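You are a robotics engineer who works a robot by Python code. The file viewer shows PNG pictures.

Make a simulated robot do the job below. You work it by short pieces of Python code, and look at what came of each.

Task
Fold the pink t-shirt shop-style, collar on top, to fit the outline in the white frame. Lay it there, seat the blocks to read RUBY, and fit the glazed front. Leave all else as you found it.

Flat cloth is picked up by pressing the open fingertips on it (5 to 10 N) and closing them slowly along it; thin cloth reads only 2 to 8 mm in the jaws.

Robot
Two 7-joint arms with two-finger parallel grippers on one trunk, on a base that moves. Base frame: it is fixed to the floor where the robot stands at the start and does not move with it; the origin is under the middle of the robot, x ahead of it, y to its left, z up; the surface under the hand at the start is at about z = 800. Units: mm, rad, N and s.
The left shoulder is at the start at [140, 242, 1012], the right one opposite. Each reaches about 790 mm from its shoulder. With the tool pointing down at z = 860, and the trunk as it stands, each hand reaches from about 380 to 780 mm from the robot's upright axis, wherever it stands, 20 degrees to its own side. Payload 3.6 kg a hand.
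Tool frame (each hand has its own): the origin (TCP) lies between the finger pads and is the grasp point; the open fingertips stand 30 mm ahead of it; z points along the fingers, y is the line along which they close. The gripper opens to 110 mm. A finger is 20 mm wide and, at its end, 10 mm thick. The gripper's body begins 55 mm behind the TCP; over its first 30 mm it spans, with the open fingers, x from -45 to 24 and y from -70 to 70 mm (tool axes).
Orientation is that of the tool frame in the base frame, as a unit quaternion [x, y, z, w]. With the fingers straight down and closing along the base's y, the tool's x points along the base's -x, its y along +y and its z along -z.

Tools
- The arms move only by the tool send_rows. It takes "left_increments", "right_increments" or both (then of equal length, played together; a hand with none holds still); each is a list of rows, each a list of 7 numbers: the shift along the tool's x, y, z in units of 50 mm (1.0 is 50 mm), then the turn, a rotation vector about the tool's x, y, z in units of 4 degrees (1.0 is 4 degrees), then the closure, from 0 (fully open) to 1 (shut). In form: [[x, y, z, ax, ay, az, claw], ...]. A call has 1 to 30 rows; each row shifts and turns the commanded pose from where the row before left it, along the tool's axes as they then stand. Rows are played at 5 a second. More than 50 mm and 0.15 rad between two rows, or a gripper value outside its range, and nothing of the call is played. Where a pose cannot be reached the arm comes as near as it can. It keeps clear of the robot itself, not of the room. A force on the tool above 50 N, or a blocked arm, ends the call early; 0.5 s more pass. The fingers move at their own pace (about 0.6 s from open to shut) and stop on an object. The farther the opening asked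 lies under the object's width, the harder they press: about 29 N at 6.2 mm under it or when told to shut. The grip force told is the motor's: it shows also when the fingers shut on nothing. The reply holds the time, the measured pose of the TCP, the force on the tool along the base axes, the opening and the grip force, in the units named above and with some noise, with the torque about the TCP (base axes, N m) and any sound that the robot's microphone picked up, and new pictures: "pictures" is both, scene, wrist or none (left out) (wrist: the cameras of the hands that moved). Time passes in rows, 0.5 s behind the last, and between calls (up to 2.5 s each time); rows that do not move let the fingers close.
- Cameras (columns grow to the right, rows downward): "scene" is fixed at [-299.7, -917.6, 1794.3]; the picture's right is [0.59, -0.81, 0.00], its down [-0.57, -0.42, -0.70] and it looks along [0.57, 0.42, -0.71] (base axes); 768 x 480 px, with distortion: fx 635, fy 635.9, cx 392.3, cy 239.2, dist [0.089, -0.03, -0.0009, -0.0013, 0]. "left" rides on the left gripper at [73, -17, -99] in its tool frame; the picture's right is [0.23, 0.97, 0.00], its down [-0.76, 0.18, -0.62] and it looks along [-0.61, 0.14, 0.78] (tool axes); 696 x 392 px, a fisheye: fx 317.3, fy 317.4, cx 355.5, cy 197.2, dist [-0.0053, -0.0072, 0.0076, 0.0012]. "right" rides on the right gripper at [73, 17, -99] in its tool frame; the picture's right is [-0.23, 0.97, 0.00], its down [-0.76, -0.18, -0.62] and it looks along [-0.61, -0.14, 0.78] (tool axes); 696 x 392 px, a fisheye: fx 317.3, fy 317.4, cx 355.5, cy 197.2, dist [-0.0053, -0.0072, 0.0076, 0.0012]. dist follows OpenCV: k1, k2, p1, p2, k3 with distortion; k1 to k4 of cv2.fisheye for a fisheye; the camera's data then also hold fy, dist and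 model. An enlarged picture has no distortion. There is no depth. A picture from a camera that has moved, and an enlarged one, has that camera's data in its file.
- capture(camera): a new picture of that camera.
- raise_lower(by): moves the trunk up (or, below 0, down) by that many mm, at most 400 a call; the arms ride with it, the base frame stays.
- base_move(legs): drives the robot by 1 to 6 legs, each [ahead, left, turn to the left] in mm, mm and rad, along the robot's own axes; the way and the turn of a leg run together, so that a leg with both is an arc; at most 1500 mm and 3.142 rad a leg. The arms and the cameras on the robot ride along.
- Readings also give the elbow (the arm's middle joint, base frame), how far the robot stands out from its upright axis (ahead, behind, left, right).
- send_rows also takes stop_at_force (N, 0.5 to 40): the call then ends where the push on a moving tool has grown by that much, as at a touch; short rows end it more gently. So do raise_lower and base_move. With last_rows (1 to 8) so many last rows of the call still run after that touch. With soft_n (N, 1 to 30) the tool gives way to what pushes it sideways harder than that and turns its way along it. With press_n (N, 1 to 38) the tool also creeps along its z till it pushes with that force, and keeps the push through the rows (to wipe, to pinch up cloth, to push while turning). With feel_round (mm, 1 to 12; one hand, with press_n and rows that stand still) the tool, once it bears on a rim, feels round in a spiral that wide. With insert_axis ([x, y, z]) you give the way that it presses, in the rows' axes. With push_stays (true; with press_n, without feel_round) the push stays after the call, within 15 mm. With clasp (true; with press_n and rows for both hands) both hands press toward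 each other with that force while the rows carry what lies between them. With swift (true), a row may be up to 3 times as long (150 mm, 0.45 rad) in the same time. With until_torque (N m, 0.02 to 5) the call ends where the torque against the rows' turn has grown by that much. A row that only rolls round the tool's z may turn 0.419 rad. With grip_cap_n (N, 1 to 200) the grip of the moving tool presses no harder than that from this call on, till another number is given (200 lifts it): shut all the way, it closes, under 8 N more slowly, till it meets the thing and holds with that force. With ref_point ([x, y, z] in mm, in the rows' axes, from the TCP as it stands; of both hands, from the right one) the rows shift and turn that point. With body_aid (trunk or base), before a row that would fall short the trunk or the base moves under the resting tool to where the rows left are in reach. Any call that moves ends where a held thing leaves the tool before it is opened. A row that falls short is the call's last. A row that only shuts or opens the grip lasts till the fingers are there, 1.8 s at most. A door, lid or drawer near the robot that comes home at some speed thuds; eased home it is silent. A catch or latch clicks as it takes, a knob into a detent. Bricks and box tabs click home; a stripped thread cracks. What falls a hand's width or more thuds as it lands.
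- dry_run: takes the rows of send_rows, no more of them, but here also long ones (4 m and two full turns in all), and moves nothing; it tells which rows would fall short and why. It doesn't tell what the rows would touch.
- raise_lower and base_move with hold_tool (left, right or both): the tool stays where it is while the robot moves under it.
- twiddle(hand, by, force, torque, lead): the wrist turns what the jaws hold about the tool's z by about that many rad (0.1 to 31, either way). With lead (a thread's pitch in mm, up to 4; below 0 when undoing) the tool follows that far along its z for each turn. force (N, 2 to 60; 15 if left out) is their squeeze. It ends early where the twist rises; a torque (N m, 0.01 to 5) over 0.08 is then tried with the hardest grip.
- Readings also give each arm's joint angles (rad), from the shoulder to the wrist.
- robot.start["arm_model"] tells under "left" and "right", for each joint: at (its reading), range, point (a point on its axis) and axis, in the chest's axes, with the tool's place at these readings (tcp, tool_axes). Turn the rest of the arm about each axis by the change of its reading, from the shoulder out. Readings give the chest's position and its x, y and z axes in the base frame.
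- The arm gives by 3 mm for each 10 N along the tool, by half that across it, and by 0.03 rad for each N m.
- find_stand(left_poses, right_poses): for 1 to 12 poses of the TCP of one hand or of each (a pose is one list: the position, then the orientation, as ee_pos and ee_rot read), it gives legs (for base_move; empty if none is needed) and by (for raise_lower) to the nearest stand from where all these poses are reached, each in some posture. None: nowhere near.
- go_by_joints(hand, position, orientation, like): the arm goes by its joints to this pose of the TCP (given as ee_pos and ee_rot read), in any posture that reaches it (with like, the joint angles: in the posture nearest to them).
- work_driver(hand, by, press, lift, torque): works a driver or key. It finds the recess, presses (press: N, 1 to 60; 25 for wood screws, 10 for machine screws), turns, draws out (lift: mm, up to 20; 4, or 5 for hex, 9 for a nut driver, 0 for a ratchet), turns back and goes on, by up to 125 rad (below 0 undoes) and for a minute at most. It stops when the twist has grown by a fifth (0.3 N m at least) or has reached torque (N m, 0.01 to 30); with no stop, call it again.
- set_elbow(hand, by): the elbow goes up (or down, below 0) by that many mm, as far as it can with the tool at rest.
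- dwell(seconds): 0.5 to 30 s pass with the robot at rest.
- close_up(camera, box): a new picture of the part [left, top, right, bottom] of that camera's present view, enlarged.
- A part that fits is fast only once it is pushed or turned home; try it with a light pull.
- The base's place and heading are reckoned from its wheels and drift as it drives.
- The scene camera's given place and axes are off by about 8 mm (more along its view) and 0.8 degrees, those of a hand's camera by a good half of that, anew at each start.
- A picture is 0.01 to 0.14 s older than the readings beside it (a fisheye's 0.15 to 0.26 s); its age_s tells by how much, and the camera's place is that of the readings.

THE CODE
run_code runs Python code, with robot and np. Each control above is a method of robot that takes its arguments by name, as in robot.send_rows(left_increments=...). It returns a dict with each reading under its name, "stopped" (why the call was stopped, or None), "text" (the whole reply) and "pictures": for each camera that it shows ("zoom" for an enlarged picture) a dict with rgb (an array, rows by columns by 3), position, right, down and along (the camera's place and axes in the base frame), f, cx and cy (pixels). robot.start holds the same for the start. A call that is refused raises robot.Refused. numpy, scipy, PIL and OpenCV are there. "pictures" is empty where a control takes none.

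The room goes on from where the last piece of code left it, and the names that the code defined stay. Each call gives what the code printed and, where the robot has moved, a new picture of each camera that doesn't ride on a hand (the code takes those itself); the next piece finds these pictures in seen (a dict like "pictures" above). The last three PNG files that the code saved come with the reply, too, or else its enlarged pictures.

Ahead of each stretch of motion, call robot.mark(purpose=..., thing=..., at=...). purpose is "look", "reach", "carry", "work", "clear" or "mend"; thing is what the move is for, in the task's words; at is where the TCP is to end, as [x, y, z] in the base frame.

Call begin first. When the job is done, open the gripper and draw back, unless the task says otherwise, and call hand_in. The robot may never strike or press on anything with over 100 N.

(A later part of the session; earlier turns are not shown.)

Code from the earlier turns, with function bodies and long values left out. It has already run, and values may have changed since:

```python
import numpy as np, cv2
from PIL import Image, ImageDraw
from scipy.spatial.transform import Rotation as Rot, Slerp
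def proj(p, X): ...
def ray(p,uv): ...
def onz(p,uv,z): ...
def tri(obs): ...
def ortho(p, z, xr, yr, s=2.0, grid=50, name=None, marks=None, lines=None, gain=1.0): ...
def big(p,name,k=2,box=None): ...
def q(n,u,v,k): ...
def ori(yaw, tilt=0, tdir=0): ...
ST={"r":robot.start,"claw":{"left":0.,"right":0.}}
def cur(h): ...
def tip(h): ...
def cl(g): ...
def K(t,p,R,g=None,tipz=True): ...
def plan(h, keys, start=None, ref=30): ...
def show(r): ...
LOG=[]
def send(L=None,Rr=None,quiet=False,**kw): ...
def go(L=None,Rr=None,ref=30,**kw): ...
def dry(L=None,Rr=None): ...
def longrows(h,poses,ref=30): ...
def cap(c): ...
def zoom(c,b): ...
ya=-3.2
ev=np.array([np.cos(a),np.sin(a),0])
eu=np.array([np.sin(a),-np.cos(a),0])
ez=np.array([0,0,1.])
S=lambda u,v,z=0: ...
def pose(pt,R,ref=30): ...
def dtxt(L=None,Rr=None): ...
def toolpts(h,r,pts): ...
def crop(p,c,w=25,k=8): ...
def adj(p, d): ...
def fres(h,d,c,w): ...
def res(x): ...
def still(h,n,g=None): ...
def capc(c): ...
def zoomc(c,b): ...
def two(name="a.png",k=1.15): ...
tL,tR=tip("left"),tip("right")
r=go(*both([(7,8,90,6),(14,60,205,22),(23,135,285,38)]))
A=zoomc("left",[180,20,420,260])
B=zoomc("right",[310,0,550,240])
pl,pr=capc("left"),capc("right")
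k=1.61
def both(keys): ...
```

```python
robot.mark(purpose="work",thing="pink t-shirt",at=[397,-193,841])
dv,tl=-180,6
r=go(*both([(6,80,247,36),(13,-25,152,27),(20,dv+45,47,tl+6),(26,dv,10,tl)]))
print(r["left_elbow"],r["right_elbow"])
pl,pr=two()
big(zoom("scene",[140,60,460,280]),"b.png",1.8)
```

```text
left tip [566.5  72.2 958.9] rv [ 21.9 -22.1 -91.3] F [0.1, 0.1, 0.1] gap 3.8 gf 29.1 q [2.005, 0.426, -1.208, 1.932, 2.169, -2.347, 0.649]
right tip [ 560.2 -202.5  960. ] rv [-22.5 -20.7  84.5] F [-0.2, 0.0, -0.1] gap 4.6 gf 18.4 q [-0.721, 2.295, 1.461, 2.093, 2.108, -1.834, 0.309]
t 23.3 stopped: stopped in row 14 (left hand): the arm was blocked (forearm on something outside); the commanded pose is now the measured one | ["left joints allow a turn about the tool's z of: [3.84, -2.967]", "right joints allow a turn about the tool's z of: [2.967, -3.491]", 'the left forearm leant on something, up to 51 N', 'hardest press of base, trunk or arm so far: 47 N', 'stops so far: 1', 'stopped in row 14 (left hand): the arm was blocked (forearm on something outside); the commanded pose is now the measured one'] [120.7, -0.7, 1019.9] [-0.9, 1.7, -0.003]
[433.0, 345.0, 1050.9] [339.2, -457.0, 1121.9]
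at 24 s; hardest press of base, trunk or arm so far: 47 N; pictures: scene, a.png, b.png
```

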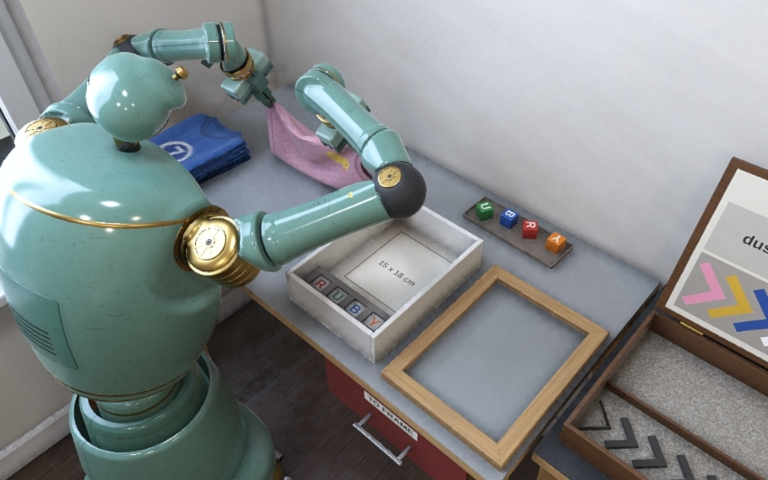

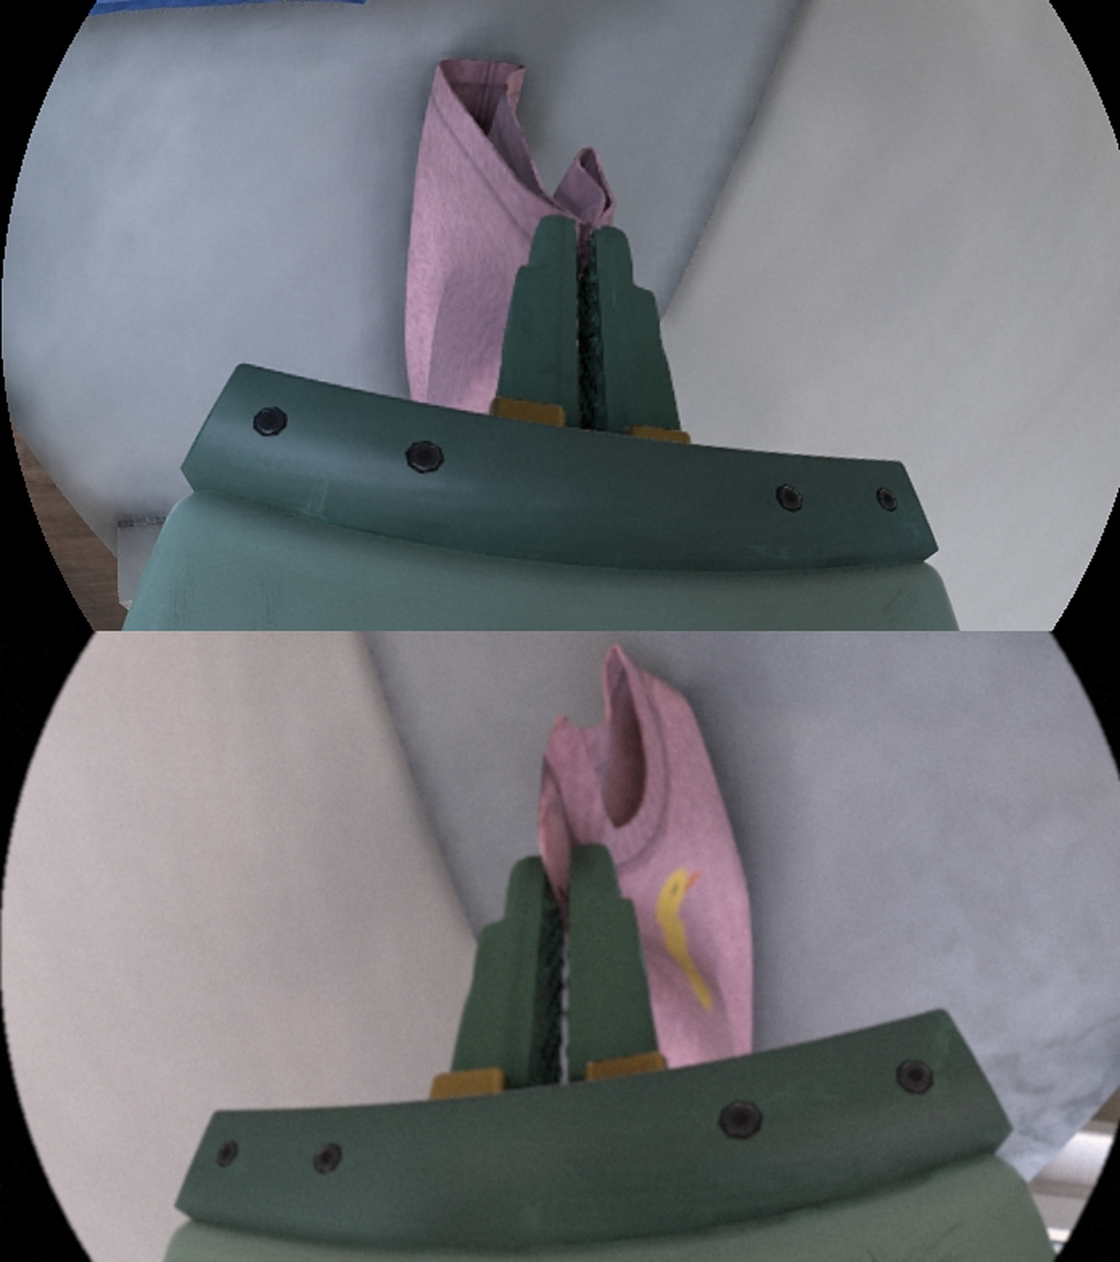

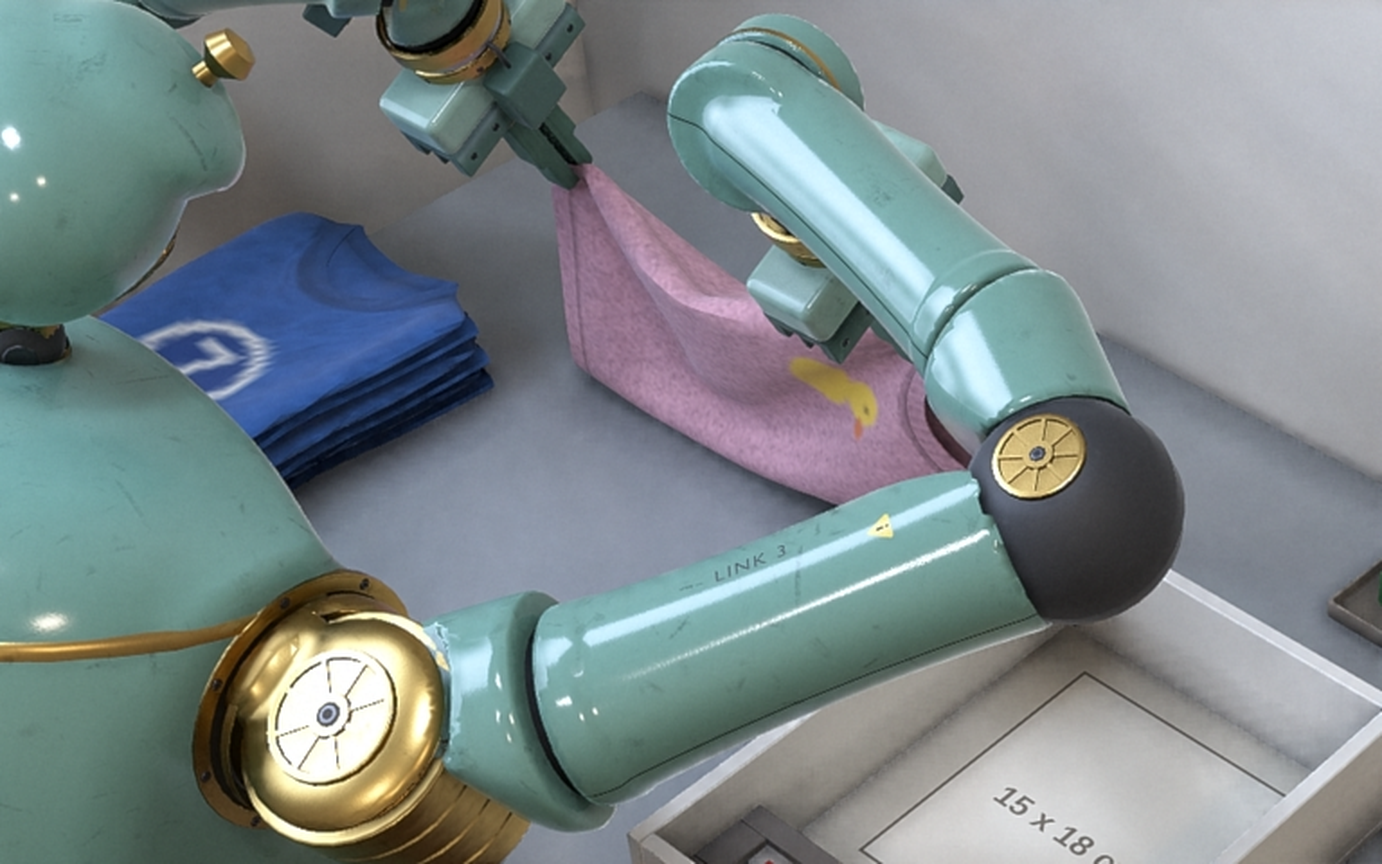

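```python
AM=robot.start["arm_model"]
def fk(h,q,cp,ca,full=False):
    m=AM[h]; Rm=np.eye(3); t=np.zeros(3); pts=[];axs=[]
    for i in range(7):
        a=np.array(m["axis"][i]); a=a/np.linalg.norm(a); p=np.array(m["point"][i])
        pts.append(Rm@p+t); axs.append(Rm@a)
        Ri=Rot.from_rotvec(a*(q[i]-m["at"][i])).as_matrix()
        t=Rm@(p-Ri@p)+t; Rm=Rm@Ri
    C=np.array(ca).T; cp=np.array(cp)
    tcp=cp+C@(Rm@np.array(m["tcp"])+t); Rt=C@Rm@np.array(m["tool_axes"]).T
    pts=cp+np.array(pts)@C.T; axs=np.array(axs)@C.T
    return tcp,Rt,pts,axs
for r in [robot.start]+LOG:
    for h in ("left",):
        tcp,Rt,pts,axs=fk(h,r[h+"_joint angles"],r["chest position"],r["chest axes"])
        print(h,tcp-r[h+"_ee_pos"],np.degrees((Rot.from_matrix(Rt).inv()*Rot.from_quat(r[h+"_ee_rot"])).magnitude()).round(2),pts[3],r[h+"_elbow"],pts[5],r["stands out"])
def jac(h,q,cp,ca):
    tcp,Rt,pts,axs=fk(h,q,cp,ca); return np.vstack([np.cross(axs,tcp-pts).T/300,axs.T]),tcp,Rt,pts
def track(h,q,poses,cp,ca,W=None):
    q=np.array(q,float); out=[]; rg=np.array(AM[h]["range"])
    for p,R in poses:
        for _ in range(25):
            J,tcp,Rt,pts=jac(h,q,cp,ca)
            e=np.r_[(p-tcp)/300,(R*Rot.from_matrix(Rt).inv()).as_rotvec()]
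            if np.linalg.norm(e)<1e-3: break
            Wi=np.eye(7) if W is None else np.diag(W)
            dq=Wi@J.T@np.linalg.solve(J@Wi@J.T+1e-4*np.eye(6),e); dq*=min(1,.15/np.abs(dq).max())
            qn=q+dq; hit=(qn<rg[:,0])|(qn>rg[:,1])
            if hit.any():
                J2=J.copy(); J2[:,hit]=0; dq=J2.T@np.linalg.solve(J2@J2.T+1e-3*np.eye(6),e); dq*=min(1,.15/max(1e-9,np.abs(dq).max()))
            q=np.clip(q+dq,rg[:,0],rg[:,1])
        out.append((q.copy(),pts[3].copy(),np.linalg.norm(e)*300))
    return out
def lin(a,b,n=15):
    s=Slerp([0,1],Rot.concatenate([a[1],b[1]])); return [(a[0]+(b[0]-a[0])*t,s(t)) for t in np.linspace(0,1,n+1)[1:]]
seq=[robot.start]+LOG
for h in ("left","right"):
  for a,b in zip(seq[:-1],seq[1:]):
    pa=(np.array(a[h+"_ee_pos"]),Rot.from_quat(a[h+"_ee_rot"])); pb=(np.array(b[h+"_ee_pos"]),Rot.from_quat(b[h+"_ee_rot"]))
    o=track(h,a[h+"_joint angles"],lin(pa,pb),a["chest position"],a["chest axes"])[-1]
    print(h,"pred",o[1],"true",b[h+"_elbow"])
print(robot.dry_run(left_increments=still("left",1)).keys())
```

```text
left [-0.6  0.3 -0. ] 0.12 [ 412.4  273.6 1163.1] [411.9, 274.1, 1162.9] [ 446.6  -13.9 1159. ] [510.0, 270.0, 330.0, 540.0]
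left [-0.8  0.3  0.4] 0.13 [ 441.6  327.2 1005.4] [442.0, 327.1, 1005.9] [ 588.5   92.9 1091.3] [650.0, 270.0, 400.0, 480.0]
left [-0.2  0.5  0.9] 0.16 [437.9 323.8 959.1] [438.1, 323.0, 959.1] [ 587.3   87.4 1034.1] [650.0, 270.0, 400.0, 490.0]
left [-0.2  0.2 -0.2] 0.19 [435.6 323.2 950.1] [436.0, 323.1, 950.0] [ 587.    87.1 1021.9] [650.0, 270.0, 400.0, 490.0]
left [-0.3 -0.3  0.7] 0.08 [435.5 323.4 950.3] [436.0, 323.1, 950.0] [ 585.6   86.6 1022.8] [650.0, 270.0, 400.0, 490.0]
left [-0.4  0.7  1.1] 0.11 [ 445.9  263.9 1076.7] [445.2, 263.9, 1077.1] [ 587.6   86.9 1256.8] [730.0, 270.0, 340.0, 460.0]
left [-0.7 -0.4  0.7] 0.12 [ 432.7  344.8 1051.4] [433.0, 345.0, 1050.9] [ 462.9   75.8 1154.1] [580.0, 270.0, 420.0, 520.0]
left pred [ 441.3  325.6 1003.6] true [442.0, 327.1, 1005.9]
left pred [438.2 323.5 959.5] true [438.1, 323.0, 959.1]
left pred [436.1 323.3 949.1] true [436.0, 323.1, 950.0]
left pred [435.5 323.1 949.5] true [436.0, 323.1, 950.0]
left pred [ 445.5  261.8 1075. ] true [445.2, 263.9, 1077.1]
left pred [ 434.   344.1 1048.8] true [433.0, 345.0, 1050.9]
right pred [ 371.7 -393.2 1158.4] true [378.1, -407.9, 1130.0]
right pred [ 389.2 -410.4 1098.5] true [388.9, -411.0, 1098.0]
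right pred [ 390.5 -412.2 1091.2] true [390.1, -411.8, 1092.1]
right pred [ 390.6 -410.7 1092.9] true [390.9, -410.9, 1094.0]
right pred [ 373.3 -387.  1161.1] true [384.9, -388.0, 1140.9]
right pred [ 340.9 -457.5 1118. ] true [339.2, -457.0, 1121.9]
dict_keys(['stopped', 'text', 'every row is in reach', 'pictures'])
at 24 s; hardest press of base, trunk or arm so far: 47 N; pictures: scene
```

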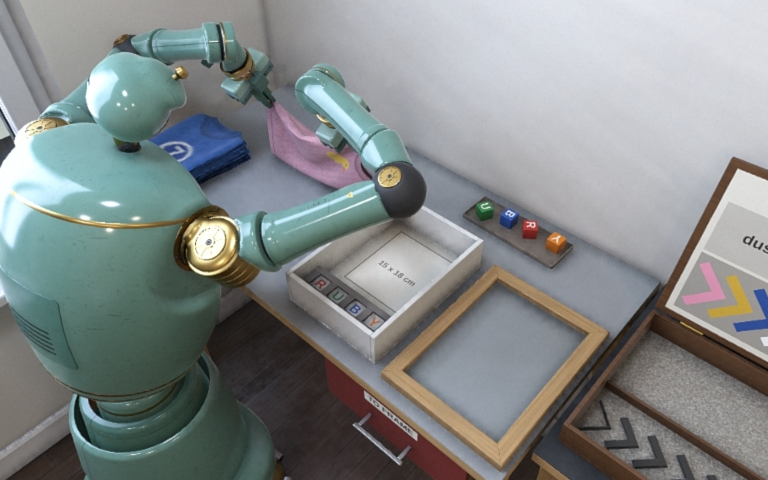

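```python
sc=cap("scene")
for nm,uv in [("skirt L",(70,415)),("skirt R",(218,372)),("base R",(272,440)),("waist R",(205,350)),("belly R",(218,310)),("belly R2",(222,285))]:
    o,w=ray(sc,uv); t=-(o[:2]@w[:2])/(w[:2]@w[:2]); X=o+w*t; print(nm,X,np.hypot(*X[:2]).round())
def TP(pt,R): return (np.array(pt,float)-R.apply([0,0,30]),R)
def simseq(h,q,start,keys,cp,ca):
    out=[]; a=start
    for k in keys:
        b=TP(*k); o=track(h,q,lin(a,b,8),cp,ca); q=o[-1][0]; a=b; out.append(o)
    return out
def raise_elbow(h,q,pose_,by,cp,ca):
    q=np.array(q,float); z0=fk(h,q,cp,ca)[2][3][2]; rg=np.array(AM[h]["range"]); path=[]
    for _ in range(300):
        J,tcp,Rt,pts=jac(h,q,cp,ca); path.append(pts[3])
        if (pts[3][2]-z0)*np.sign(by)>=abs(by): break
        n=np.linalg.svd(J)[2][-1]
        if (fk(h,q+n*.01,cp,ca)[2][3][2]-pts[3][2])*by<0: n=-n
        qn=track(h,q+n*.02,[pose_],cp,ca)[-1][0]
        if ((qn<rg[:,0]+.03)|(qn>rg[:,1]-.03)).any(): break
        q=qn
    return q,path
wallc=lambda e:345-.1*(e[0]-433)-e[1]
r=ST["r"]; ca=r["chest axes"]; cp0=np.array(r["chest position"])
KL=[(tL+ev*-100+ez*80,ori(-90+ya,18,ya)),(tL+ev*-170+ez*10,ori(-90+ya,10,ya)),(tL+ev*-170+ez*80,ori(-90+ya)),(tL+ev*-5,ori(-90+ya)),(tL+ev*-60+ez*55,ori(-90+ya,5,ya)),(tL+ev*-110+ez*10,ori(-90+ya,15,ya))]
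KR=[(tR+ev*-100+ez*80,ori(90+ya,18,ya)),(tR+ev*-170+ez*10,ori(90+ya,10,ya)),(tR+ev*-170+ez*80,ori(90+ya)),(tR+ev*75-eu*50,ori(90+ya)),(tR+ev*-50+ez*130-eu*50,ori(90+ya,5,ya)),(tR+ev*-170+ez*10-eu*50,ori(90+ya,10,ya))]
for dx,dy in [(-10,-60),(-15,-100),(-35,-100),(-20,-140),(-40,-140),(-30,-180)]:
    cp=cp0+[dx,dy,0]
    qs={}
    for h in("left","right"):
        q=r[h+"_joint angles"]
        for t in np.linspace(0,1,8)[1:]: q,e,_=track(h,q,[cur(h)],cp0+np.array([dx,dy,0])*t,ca)[-1]
        qs[h]=q
    o=simseq("right",qs["right"],cur("right"),KR,cp,ca); print((dx,dy),"right err",[round(max(x[2] for x in s)) for s in o],"elbow zmin",round(min(x[1][2] for s in o for x in s)))
    for up in (0,100,180):
        q,path=raise_elbow("left",qs["left"],cur("left"),up,cp,ca) if up else (qs["left"],[fk("left",qs["left"],cp,ca)[2][3]])
        o=simseq("left",q,cur("left"),KL,cp,ca)
        print("   up",up,"swing clr",round(min(map(wallc,path))),path[-1],"clr",[round(min(wallc(x[1]) for x in s)) for s in o],"z",[round(s[-1][1][2]) for s in o],"err",[round(max(x[2] for x in s)) for s in o],"q5",max(x[0][4] for s in o for x in s).round(2),"q1",max(x[0][0] for s in o for x in s).round(2))
```

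```text
skirt L [-134.4   23.6  587.9] 136.0
skirt R [145.8 -77.3 483.3] 165.0
base R [ 204.9 -131.5  117.9] 243.0
waist R [136.8 -70.5 578.1] 154.0
belly R [ 177.4 -104.   706.7] 206.0
belly R2 [ 193.6 -119.7  784.5] 228.0
(-10, -60) right err [0, 0, 0, 83, 96, 30] elbow zmin 1032
   up 0 swing clr 15 [ 403.   332.5 1034.1] clr [-19, -30, -29, -19, 5, -20] z [1006, 970, 1031, 949, 990, 950] err [0, 0, 0, 0, 0, 0] q5 2.6 q1 1.95
   up 100 swing clr 2 [ 365.9  347.7 1134.1] clr [-24, -30, -30, -19, -1, -25] z [1109, 1080, 1122, 1052, 1091, 1069] err [0, 0, 0, 0, 0, 0] q5 2.47 q1 2.39
   up 180 swing clr 2 [ 323.9  321.8 1215. ] clr [9, 8, 7, 13, 30, 16] z [1198, 1177, 1202, 1123, 1171, 1170] err [0, 0, 0, 0, 0, 0] q5 2.49 q1 2.77
(-15, -100) right err [25, 56, 18, 139, 136, 83] elbow zmin 1034
   up 0 swing clr 30 [ 381.2  320.5 1022.7] clr [-6, -20, -19, -6, 21, -6] z [996, 964, 1024, 946, 984, 943] err [0, 0, 0, 0, 0, 0] q5 2.63 q1 1.92
   up 100 swing clr 15 [ 343.   337.3 1122.8] clr [-13, -23, -22, -7, 15, -15] z [1096, 1068, 1111, 1051, 1085, 1060] err [0, 0, 0, 0, 0, 0] q5 2.48 q1 2.41
   up 180 swing clr 15 [ 305.3  313.1 1203. ] clr [17, 11, 11, 24, 45, 21] z [1182, 1160, 1191, 1122, 1165, 1156] err [0, 0, 0, 0, 0, 0] q5 2.48 q1 2.81
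(-35, -100) right err [27, 58, 17, 147, 147, 89] elbow zmin 1035
   up 0 swing clr 40 [ 367.2  311.8 1016.2] clr [2, -13, -13, 2, 32, 3] z [990, 960, 1021, 945, 981, 937] err [0, 0, 0, 0, 0, 0] q5 2.62 q1 1.9
   up 100 swing clr 23 [ 331.1  330.8 1117.7] clr [-7, -18, -17, 0, 24, -9] z [1092, 1064, 1107, 1046, 1081, 1056] err [0, 0, 0, 0, 0, 0] q5 2.47 q1 2.38
   up 180 swing clr 23 [ 296.4  308.2 1196.3] clr [21, 13, 14, 29, 52, 24] z [1176, 1154, 1185, 1113, 1159, 1150] err [0, 0, 0, 0, 0, 0] q5 2.48 q1 2.76
(-20, -140) right err [55, 68, 63, 180, 171, 108] elbow zmin 1036
   up 0 swing clr 48 [ 357.6  304.8 1011.6] clr [12, -3, -2, 13, 42, 14] z [987, 961, 1016, 942, 978, 937] err [0, 0, 0, 0, 0, 0] q5 2.66 q1 1.87
   up 100 swing clr 32 [ 317.9  322.6 1112.2] clr [5, -7, -6, 11, 34, 2] z [1083, 1056, 1098, 1050, 1080, 1051] err [0, 0, 0, 0, 0, 0] q5 2.49 q1 2.43
   up 180 swing clr 32 [ 283.7  299.3 1192.2] clr [31, 19, 21, 41, 64, 32] z [1166, 1143, 1179, 1122, 1161, 1144] err [0, 0, 0, 0, 0, 0] q5 2.47 q1 2.87
(-40, -140) right err [61, 72, 61, 157, 182, 117] elbow zmin 1034
   up 0 swing clr 59 [ 345.4  295.1 1006.1] clr [21, 4, 5, 21, 53, 23] z [982, 957, 1014, 941, 975, 932] err [0, 0, 0, 0, 0, 0] q5 2.64 q1 1.86
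   up 100 swing clr 41 [ 308.   315.5 1106.9] clr [11, -2, 0, 19, 43, 9] z [1079, 1053, 1095, 1044, 1075, 1047] err [0, 0, 0, 0, 0, 0] q5 2.48 q1 2.38
   up 180 swing clr 41 [ 275.5  293.1 1187.7] clr [37, 24, 26, 48, 72, 38] z [1163, 1140, 1176, 1114, 1156, 1140] err [0, 0, 0, 0, 0, 0] q5 2.47 q1 2.82
(-30, -180) right err [94, 101, 96, 197, 188, 142] elbow zmin 1036
   up 0 swing clr 73 [ 330.8  282.5 1000.4] clr [38, 22, 23, 39, 69, 41] z [979, 963, 1008, 936, 970, 931] err [0, 0, 0, 0, 0, 0] q5 2.67 q1 1.8
   up 100 swing clr 56 [ 290.3  301.7 1100.6] clr [30, 18, 19, 36, 60, 27] z [1071, 1045, 1084, 1047, 1073, 1042] err [0, 0, 0, 0, 0, 0] q5 2.5 q1 2.42
   up 180 swing clr 56 [ 259.4  279.  1181.5] clr [52, 37, 39, 65, 89, 51] z [1151, 1124, 1167, 1120, 1156, 1130] err [0, 0, 0, 0, 0, 0] q5 2.47 q1 2.94
at 24 s; hardest press of base, trunk or arm so far: 47 N; pictures: none, as the robot has not moved
```

```python
for dx,dy in [(0,0),(-10,-50),(-10,-70),(-10,-90),(-30,-70),(-30,-90),(-50,-70)]:
    d=-np.array([dx,dy,0.])
    ks=[(tip("right")+d,cur("right")[1])]+[(p+d,R) for p,R in KR]
    print((dx,dy),dtxt(None,longrows("right",ks)))
    cp=cp0+[dx,dy,0]; q=r["left_joint angles"]
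    for t in np.linspace(0,1,8)[1:]: q,e,_=track("left",q,[cur("left")],cp0+np.array([dx,dy,0])*t,ca)[-1]
    for up in (200,230,260):
        q2,path=raise_elbow("left",q,cur("left"),up,cp,ca)
        o=simseq("left",q2,cur("left"),KL,cp,ca)
        print("   up",up,"swing clr",round(min(map(wallc,path))),path[-1],"clr",[round(min(wallc(x[1]) for x in s)) for s in o],"err",[round(max(x[2] for x in s)) for s in o],"q5",max(x[0][4] for s in o for x in s).round(2),"q1",max(x[0][0] for s in o for x in s).round(2))
```

```text
(0, 0) right hand would fall short: row 3, 5, 6 (row 3: joint 4 at its end ; short by 8.0 mm and 0.017 rad
   up 200 swing clr -11 [ 330.4  313.7 1251.1] clr [26, 28, 13, 16, 29, 28] err [0, 0, 0, 0, 0, 0] q5 2.55 q1 2.86
   up 230 swing clr -11 [ 316.9  299.  1265.2] clr [46, 47, 26, 29, 41, 42] err [0, 0, 0, 0, 0, 0] q5 2.59 q1 2.93
   up 260 swing clr -11 [ 316.9  299.  1265.2] clr [46, 47, 26, 29, 41, 42] err [0, 0, 0, 0, 0, 0] q5 2.59 q1 2.93
(-10, -50) right hand would fall short: row 5, 6, 7 (row 5: joint 2 at its end ; short by 142.0 mm and 0.0 rad
   up 200 swing clr 0 [ 313.8  308.7 1238. ] clr [27, 27, 21, 25, 42, 36] err [0, 0, 0, 0, 0, 0] q5 2.52 q1 2.86
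   up 230 swing clr 0 [ 300.9  292.6 1255.4] clr [47, 48, 36, 40, 56, 54] err [0, 0, 0, 0, 0, 0] q5 2.55 q1 2.94
   up 260 swing clr 0 [ 300.9  292.6 1255.4] clr [47, 48, 36, 40, 56, 54] err [0, 0, 0, 0, 0, 0] q5 2.55 q1 2.94
(-10, -70) right hand would fall short: row 5, 6, 7 (row 5: joint 2 at its end ; short by 183.0 mm and 0.0 rad
   up 200 swing clr 5 [ 308.2  307.1 1232. ] clr [27, 26, 24, 28, 46, 37] err [0, 0, 0, 0, 0, 0] q5 2.51 q1 2.86
   up 230 swing clr 5 [ 297.4  293.1 1248.3] clr [44, 45, 38, 42, 59, 55] err [0, 0, 0, 0, 0, 0] q5 2.54 q1 2.93
   up 260 swing clr 5 [ 297.4  293.1 1248.3] clr [44, 45, 38, 42, 59, 55] err [0, 0, 0, 0, 0, 0] q5 2.54 q1 2.93
(-10, -90) right hand would fall short: row 1, 5, 6, 7 (row 1: joint 2 at its end ; short by 6.0 mm and 0.0 rad
   up 200 swing clr 10 [ 299.8  302.4 1228.7] clr [31, 29, 28, 35, 54, 40] err [0, 0, 0, 0, 0, 0] q5 2.5 q1 2.9
   up 230 swing clr 10 [ 293.1  293.3 1239.8] clr [42, 41, 39, 44, 62, 54] err [0, 0, 0, 0, 0, 0] q5 2.52 q1 2.94
   up 260 swing clr 10 [ 293.1  293.3 1239.8] clr [42, 41, 39, 44, 62, 54] err [0, 0, 0, 0, 0, 0] q5 2.52 q1 2.94
(-30, -70) right hand would fall short: row 5, 6, 7 (row 5: joint 2 at its end ; short by 196.0 mm and 0.0 rad
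   up 200 swing clr 12 [ 298.7  302.4 1226. ] clr [31, 29, 27, 34, 53, 41] err [0, 0, 0, 0, 0, 0] q5 2.51 q1 2.82
   up 230 swing clr 12 [ 280.7  276.5 1253.8] clr [64, 64, 54, 58, 75, 72] err [0, 0, 0, 0, 0, 0] q5 2.57 q1 2.94
   up 260 swing clr 12 [ 280.7  276.5 1253.8] clr [64, 64, 54, 58, 75, 72] err [0, 0, 0, 0, 0, 0] q5 2.57 q1 2.94
(-30, -90) right hand would fall short: row 1, 2, 5, 6, 7 (row 1: joint 2 at its end ; short by 12.0 mm and 0.0 rad
   up 200 swing clr 18 [ 291.6  298.5 1221.6] clr [34, 30, 30, 39, 60, 42] err [0, 0, 0, 0, 0, 0] q5 2.5 q1 2.85
   up 230 swing clr 18 [ 277.   276.5 1246.8] clr [61, 59, 52, 58, 77, 68] err [0, 0, 0, 0, 0, 0] q5 2.54 q1 2.94
   up 260 swing clr 18 [ 277.   276.5 1246.8] clr [61, 59, 52, 58, 77, 68] err [0, 0, 0, 0, 0, 0] q5 2.54 q1 2.94
(-50, -70) right hand would fall short: row 5, 6, 7 (row 5: joint 2 at its end ; short by 213.0 mm and 0.0 rad
   up 200 swing clr 20 [ 290.   298.2 1218. ] clr [34, 31, 30, 38, 60, 42] err [0, 0, 0, 0, 0, 0] q5 2.52 q1 2.78
   up 230 swing clr 20 [ 271.2  269.9 1248.9] clr [70, 70, 59, 64, 83, 78] err [0, 0, 0, 0, 0, 0] q5 2.6 q1 2.91
   up 260 swing clr 20 [ 265.1  258.9 1257.7] clr [84, 74, 60, 64, 83, 79] err [0, 0, 0, 0, 0, 0] q5 2.6 q1 2.95
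at 24 s; hardest press of base, trunk or arm so far: 47 N; pictures: scene
```

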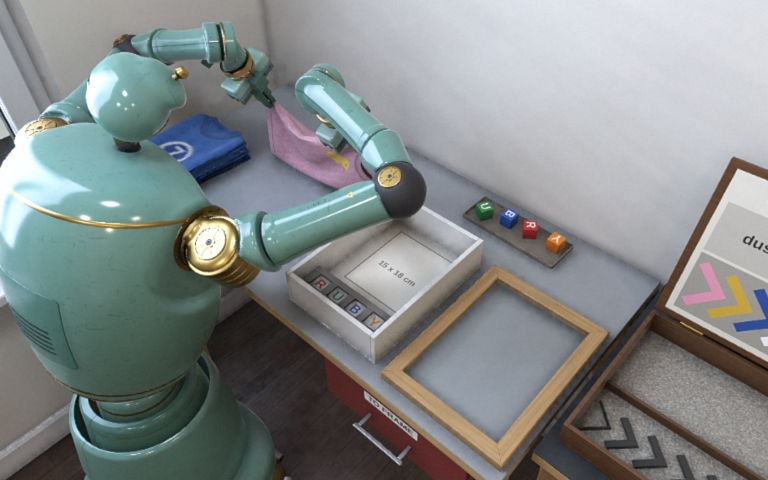

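```python
robot.mark(purpose="mend",thing="pink t-shirt",at=[float(x) for x in cur("left")[0]])
def ctl(f,**kw):
    r=f(**kw); ST["r"]=r; LOG.append(r); show(r); print("elbows",r["left_elbow"],r["right_elbow"],"wall",round(wallc(r["left_elbow"])),r["stands out"]); return r
r=ctl(robot.base_move,legs=[[-45,-65,0]],hold_tool="both")
q2,path=raise_elbow("left",r["left_joint angles"],cur("left"),220,r["chest position"],r["chest axes"])
print("swing",round(min(map(wallc,path))),path[-1],q2.round(2).tolist())
if not r["stopped"] and min(map(wallc,path))>10:
    r=ctl(robot.set_elbow,hand="left",by=220)
two()
```

```text
left tip [568.   70.2 958.9] rv [ 21.7 -22.2 -91.4] F [-0.1, 0.0, -0.2] gap 3.8 gf 29.7 q [1.885, 0.552, -1.075, 1.852, 2.087, -2.36, 0.394]
right tip [ 560.2 -204.   960. ] rv [-22.5 -20.7  84.5] F [-0.6, 0.4, -0.3] gap 4.6 gf 18.3 q [-0.773, 2.545, 1.461, 1.862, 2.066, -1.799, 0.316]
t 26.5 stopped: None | ['hardest press of base, trunk or arm so far: 47 N', 'stops so far: 1'] [76.3, -66.9, 1020.5] [-41.6, -68.4, -0.001]
elbows [374.0, 316.1, 1020.9] [340.9, -461.1, 1133.0] wall 35 [630.0, 310.0, 460.0, 460.0]
swing 18 [ 283.   281.8 1241. ] [2.86, 0.42, -2.35, 1.85, 2.19, -1.08, -0.18]
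left tip [567.7  70.5 958.4] rv [ 21.9 -22.4 -91.4] F [-0.2, 0.0, 0.1] gap 3.8 gf 29.0 q [2.854, 0.429, -2.332, 1.857, 2.178, -1.094, -0.162]
right tip [ 560.1 -203.6  960.2] rv [-22.5 -20.7  84.5] F [0.0, 0.3, -0.1] gap 4.6 gf 18.2 q [-0.773, 2.545, 1.464, 1.862, 2.066, -1.801, 0.318]
t 28.6 stopped: None | ['hardest press of base, trunk or arm so far: 47 N', 'stops so far: 1'] [76.4, -66.5, 1020.2] [-41.6, -68.3, -0.001]
elbows [283.0, 284.9, 1239.0] [340.9, -461.0, 1132.2] wall 75 [620.0, 310.0, 430.0, 460.0]
at 29 s; hardest press of base, trunk or arm so far: 47 N; pictures: scene, a.png
```

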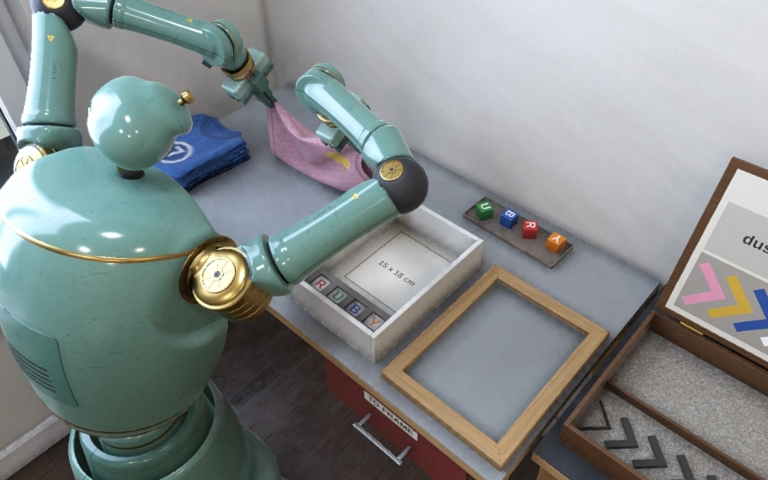

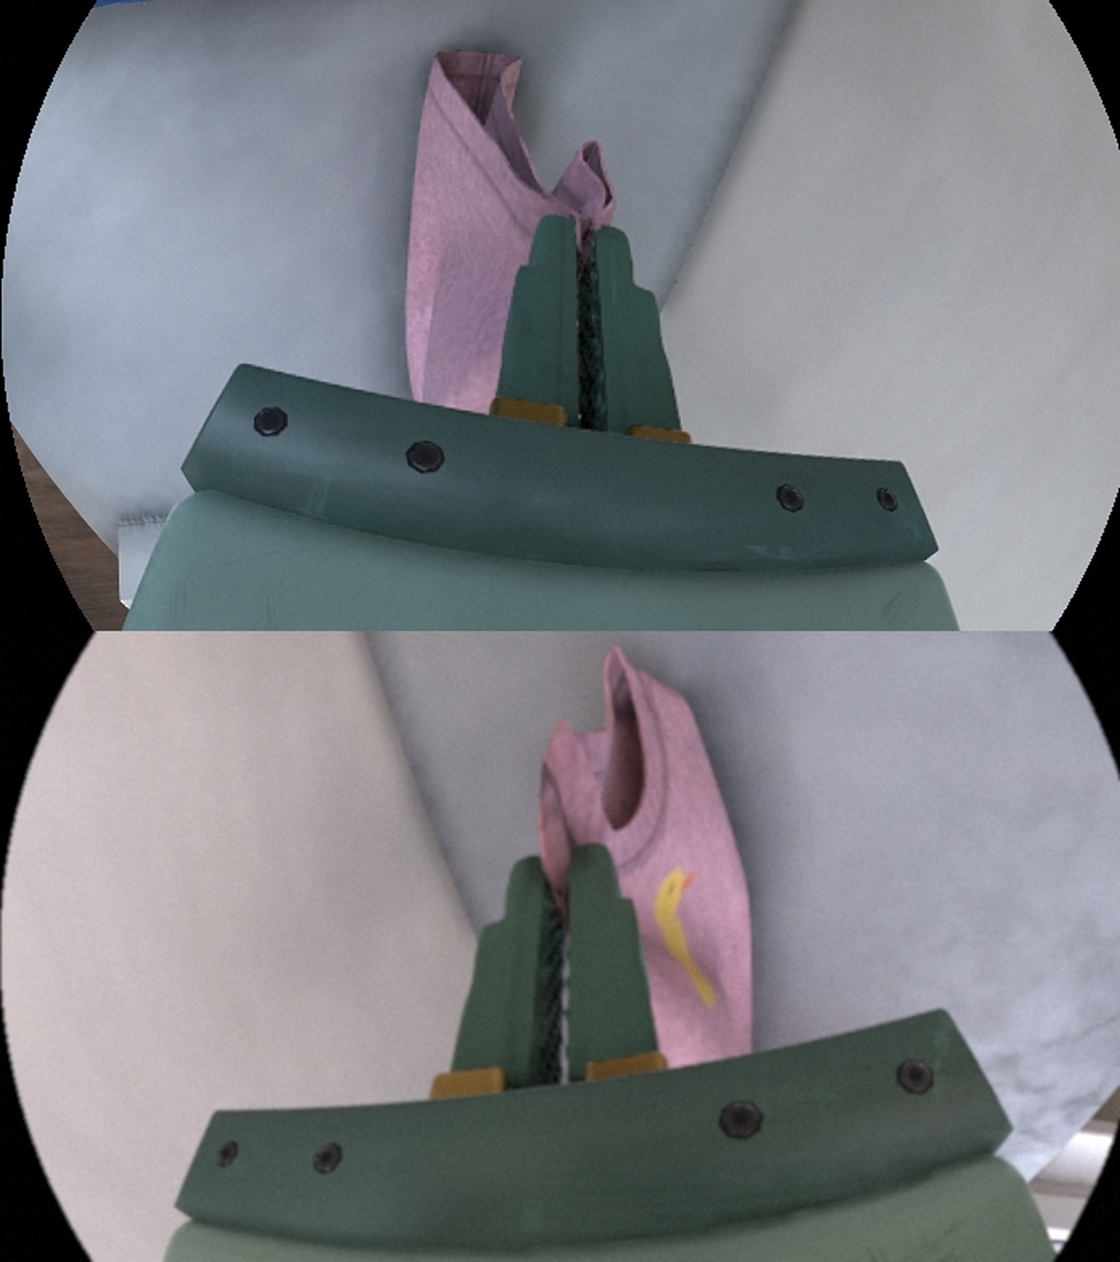

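```python
def rows2poses(h,rows):
    p,R=cur(h); out=[]
    for w in rows:
        p=p+R.apply(np.array(w[:3])*50); R=R*Rot.from_rotvec(np.radians(np.array(w[3:6])*4)); out.append((p,R))
    return out
def check(L=None,Rr=None):
    r=ST["r"]; ok=True
    t=dtxt(L,Rr); print(t); ok=t.startswith("every row")
    for h,rows in (("left",L),("right",Rr)):
        if not rows: continue
        o=track(h,r[h+"_joint angles"],rows2poses(h,rows),r["chest position"],r["chest axes"])
        c=min(wallc(x[1]) for x in o); z=min(x[1][2] for x in o)
        print(" ",h,"wall",round(c),"elbow zmin",round(z),"end",o[-1][1],"q",o[-1][0].round(2).tolist(),"err",round(max(x[2] for x in o)))
        ok=ok and c>15
    return ok
def goc(L=None,Rr=None,ref=30,**kw):
    a=plan("left",L,ref=ref)[0] if L else None; b=plan("right",Rr,ref=ref)[0] if Rr else None
    if not check(a,b): print("NOT SENT"); return None
    return send(a,b,**kw)
robot.mark(purpose="work",thing="pink t-shirt",at=[380,-192,842])
dv,tl=-195,10
r=goc(*both([(5,-45,148,26),(12,dv+55,55,tl+7),(18,dv,10,tl)]))
pl,pr=two()
big(zoom("scene",[140,60,460,280]),"b.png",1.8)
```

```text
every row is in reach
  left wall 48 elbow zmin 1221 end [ 290.6  306.6 1220.6] q [2.81, 0.49, -2.49, 2.41, 1.94, -0.91, 0.18] err 0
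  right wall 815 elbow zmin 1088 end [ 349.9 -473.2 1088.2] q [-0.92, 2.5, 1.32, 2.38, 2.02, -1.66, 0.7] err 0
left tip [391.1  96.  813.6] rv [  7.8  -8.1 -93. ] F [0.3, -0.3, 0.1] gap 3.8 gf 29.1 q [2.525, 0.719, -2.161, 2.412, 1.958, -1.333, 0.344]
right tip [ 385.  -192.3  812.6] rv [-8.  -7.5 86.3] F [0.2, -0.2, -0.1] gap 4.6 gf 18.3 q [-0.911, 2.506, 1.312, 2.372, 2.03, -1.651, 0.707]
t 33.2 stopped: None | ["left joints allow a turn about the tool's z of: [3.491, -2.793]", "right joints allow a turn about the tool's z of: [2.269, -3.84]", 'the left forearm leant on something, up to 15 N', 'hardest press of base, trunk or arm so far: 47 N', 'stops so far: 1'] [75.8, -67.8, 1020.0] [-41.6, -68.4, -0.001]
at 33 s; hardest press of base, trunk or arm so far: 47 N; pictures: scene, a.png, b.png
```

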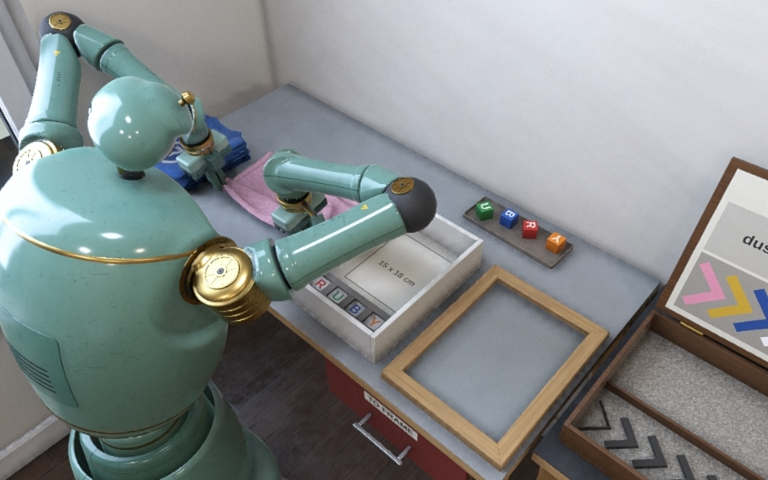

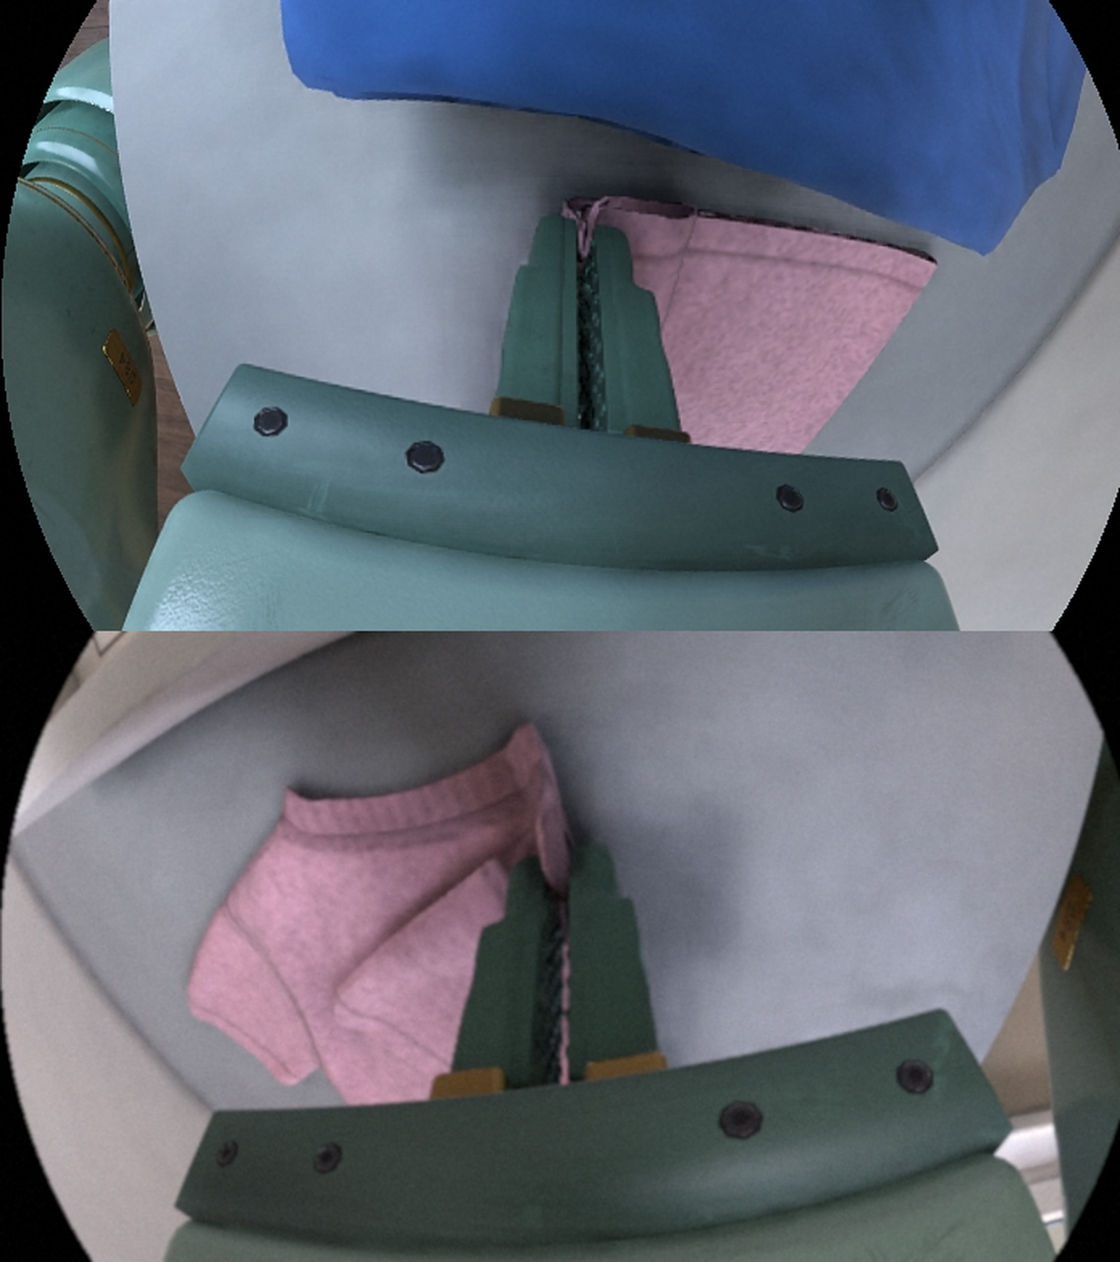

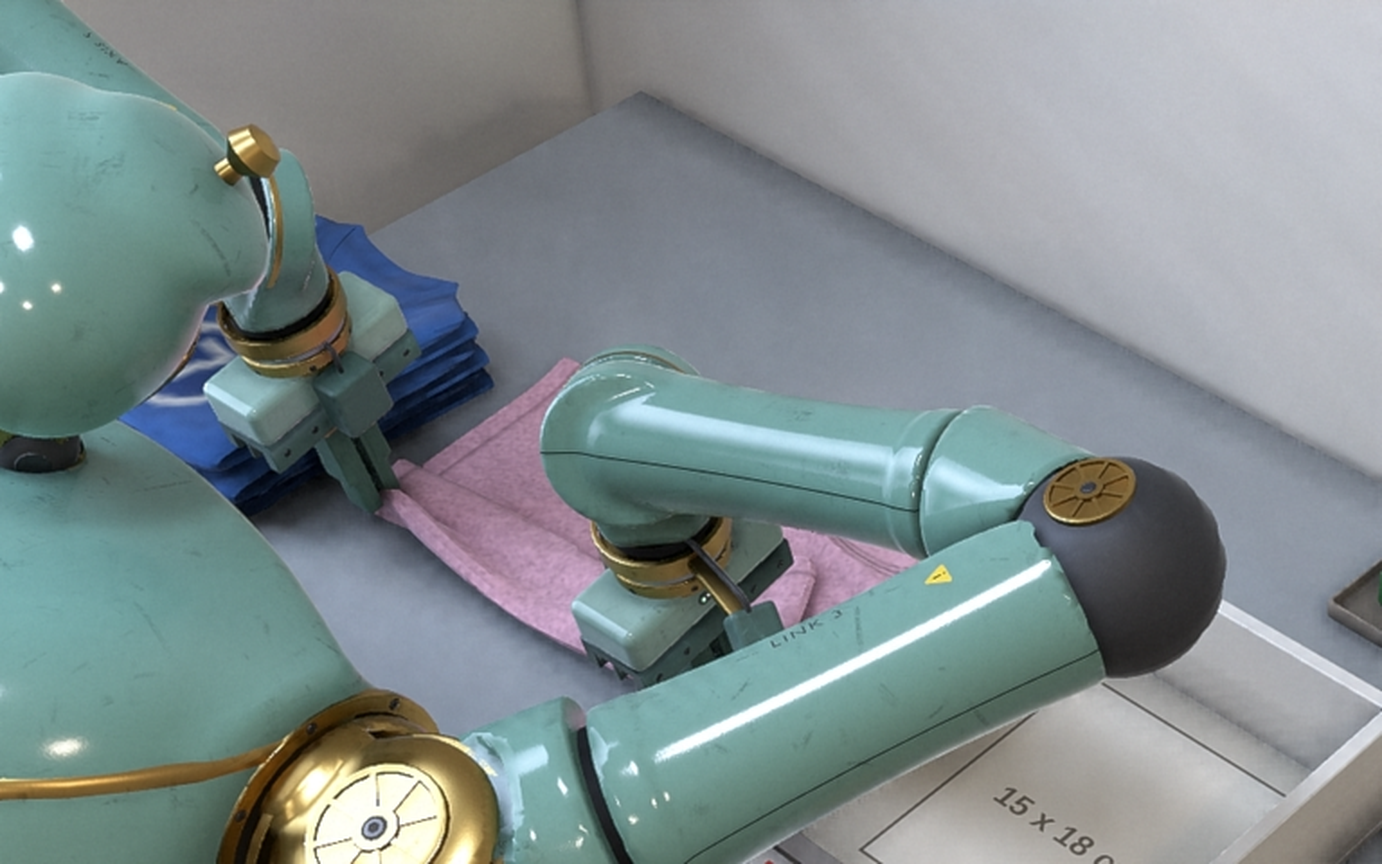

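```python
r=ST["r"]; print(r["left_elbow"],wallc(r["left_elbow"]),r["stands out"])
a=ortho(pl,804,(300,720),(-60,160),2.5); b=ortho(pr,804,(300,720),(-290,-20),2.5)
Image.fromarray(np.hstack([a,b])).save("c.png")
A=zoomc("left",[320,90,460,190]); B=zoomc("right",[270,40,410,190])
Image.fromarray(np.hstack([A["rgb"],B["rgb"]])).save("a.png")
```

```text
[310.1, 361.1, 1145.0] -3.8100000000000023 [480.0, 310.0, 500.0, 470.0]
at 33 s; hardest press of base, trunk or arm so far: 47 N; pictures: c.png, a.png
```

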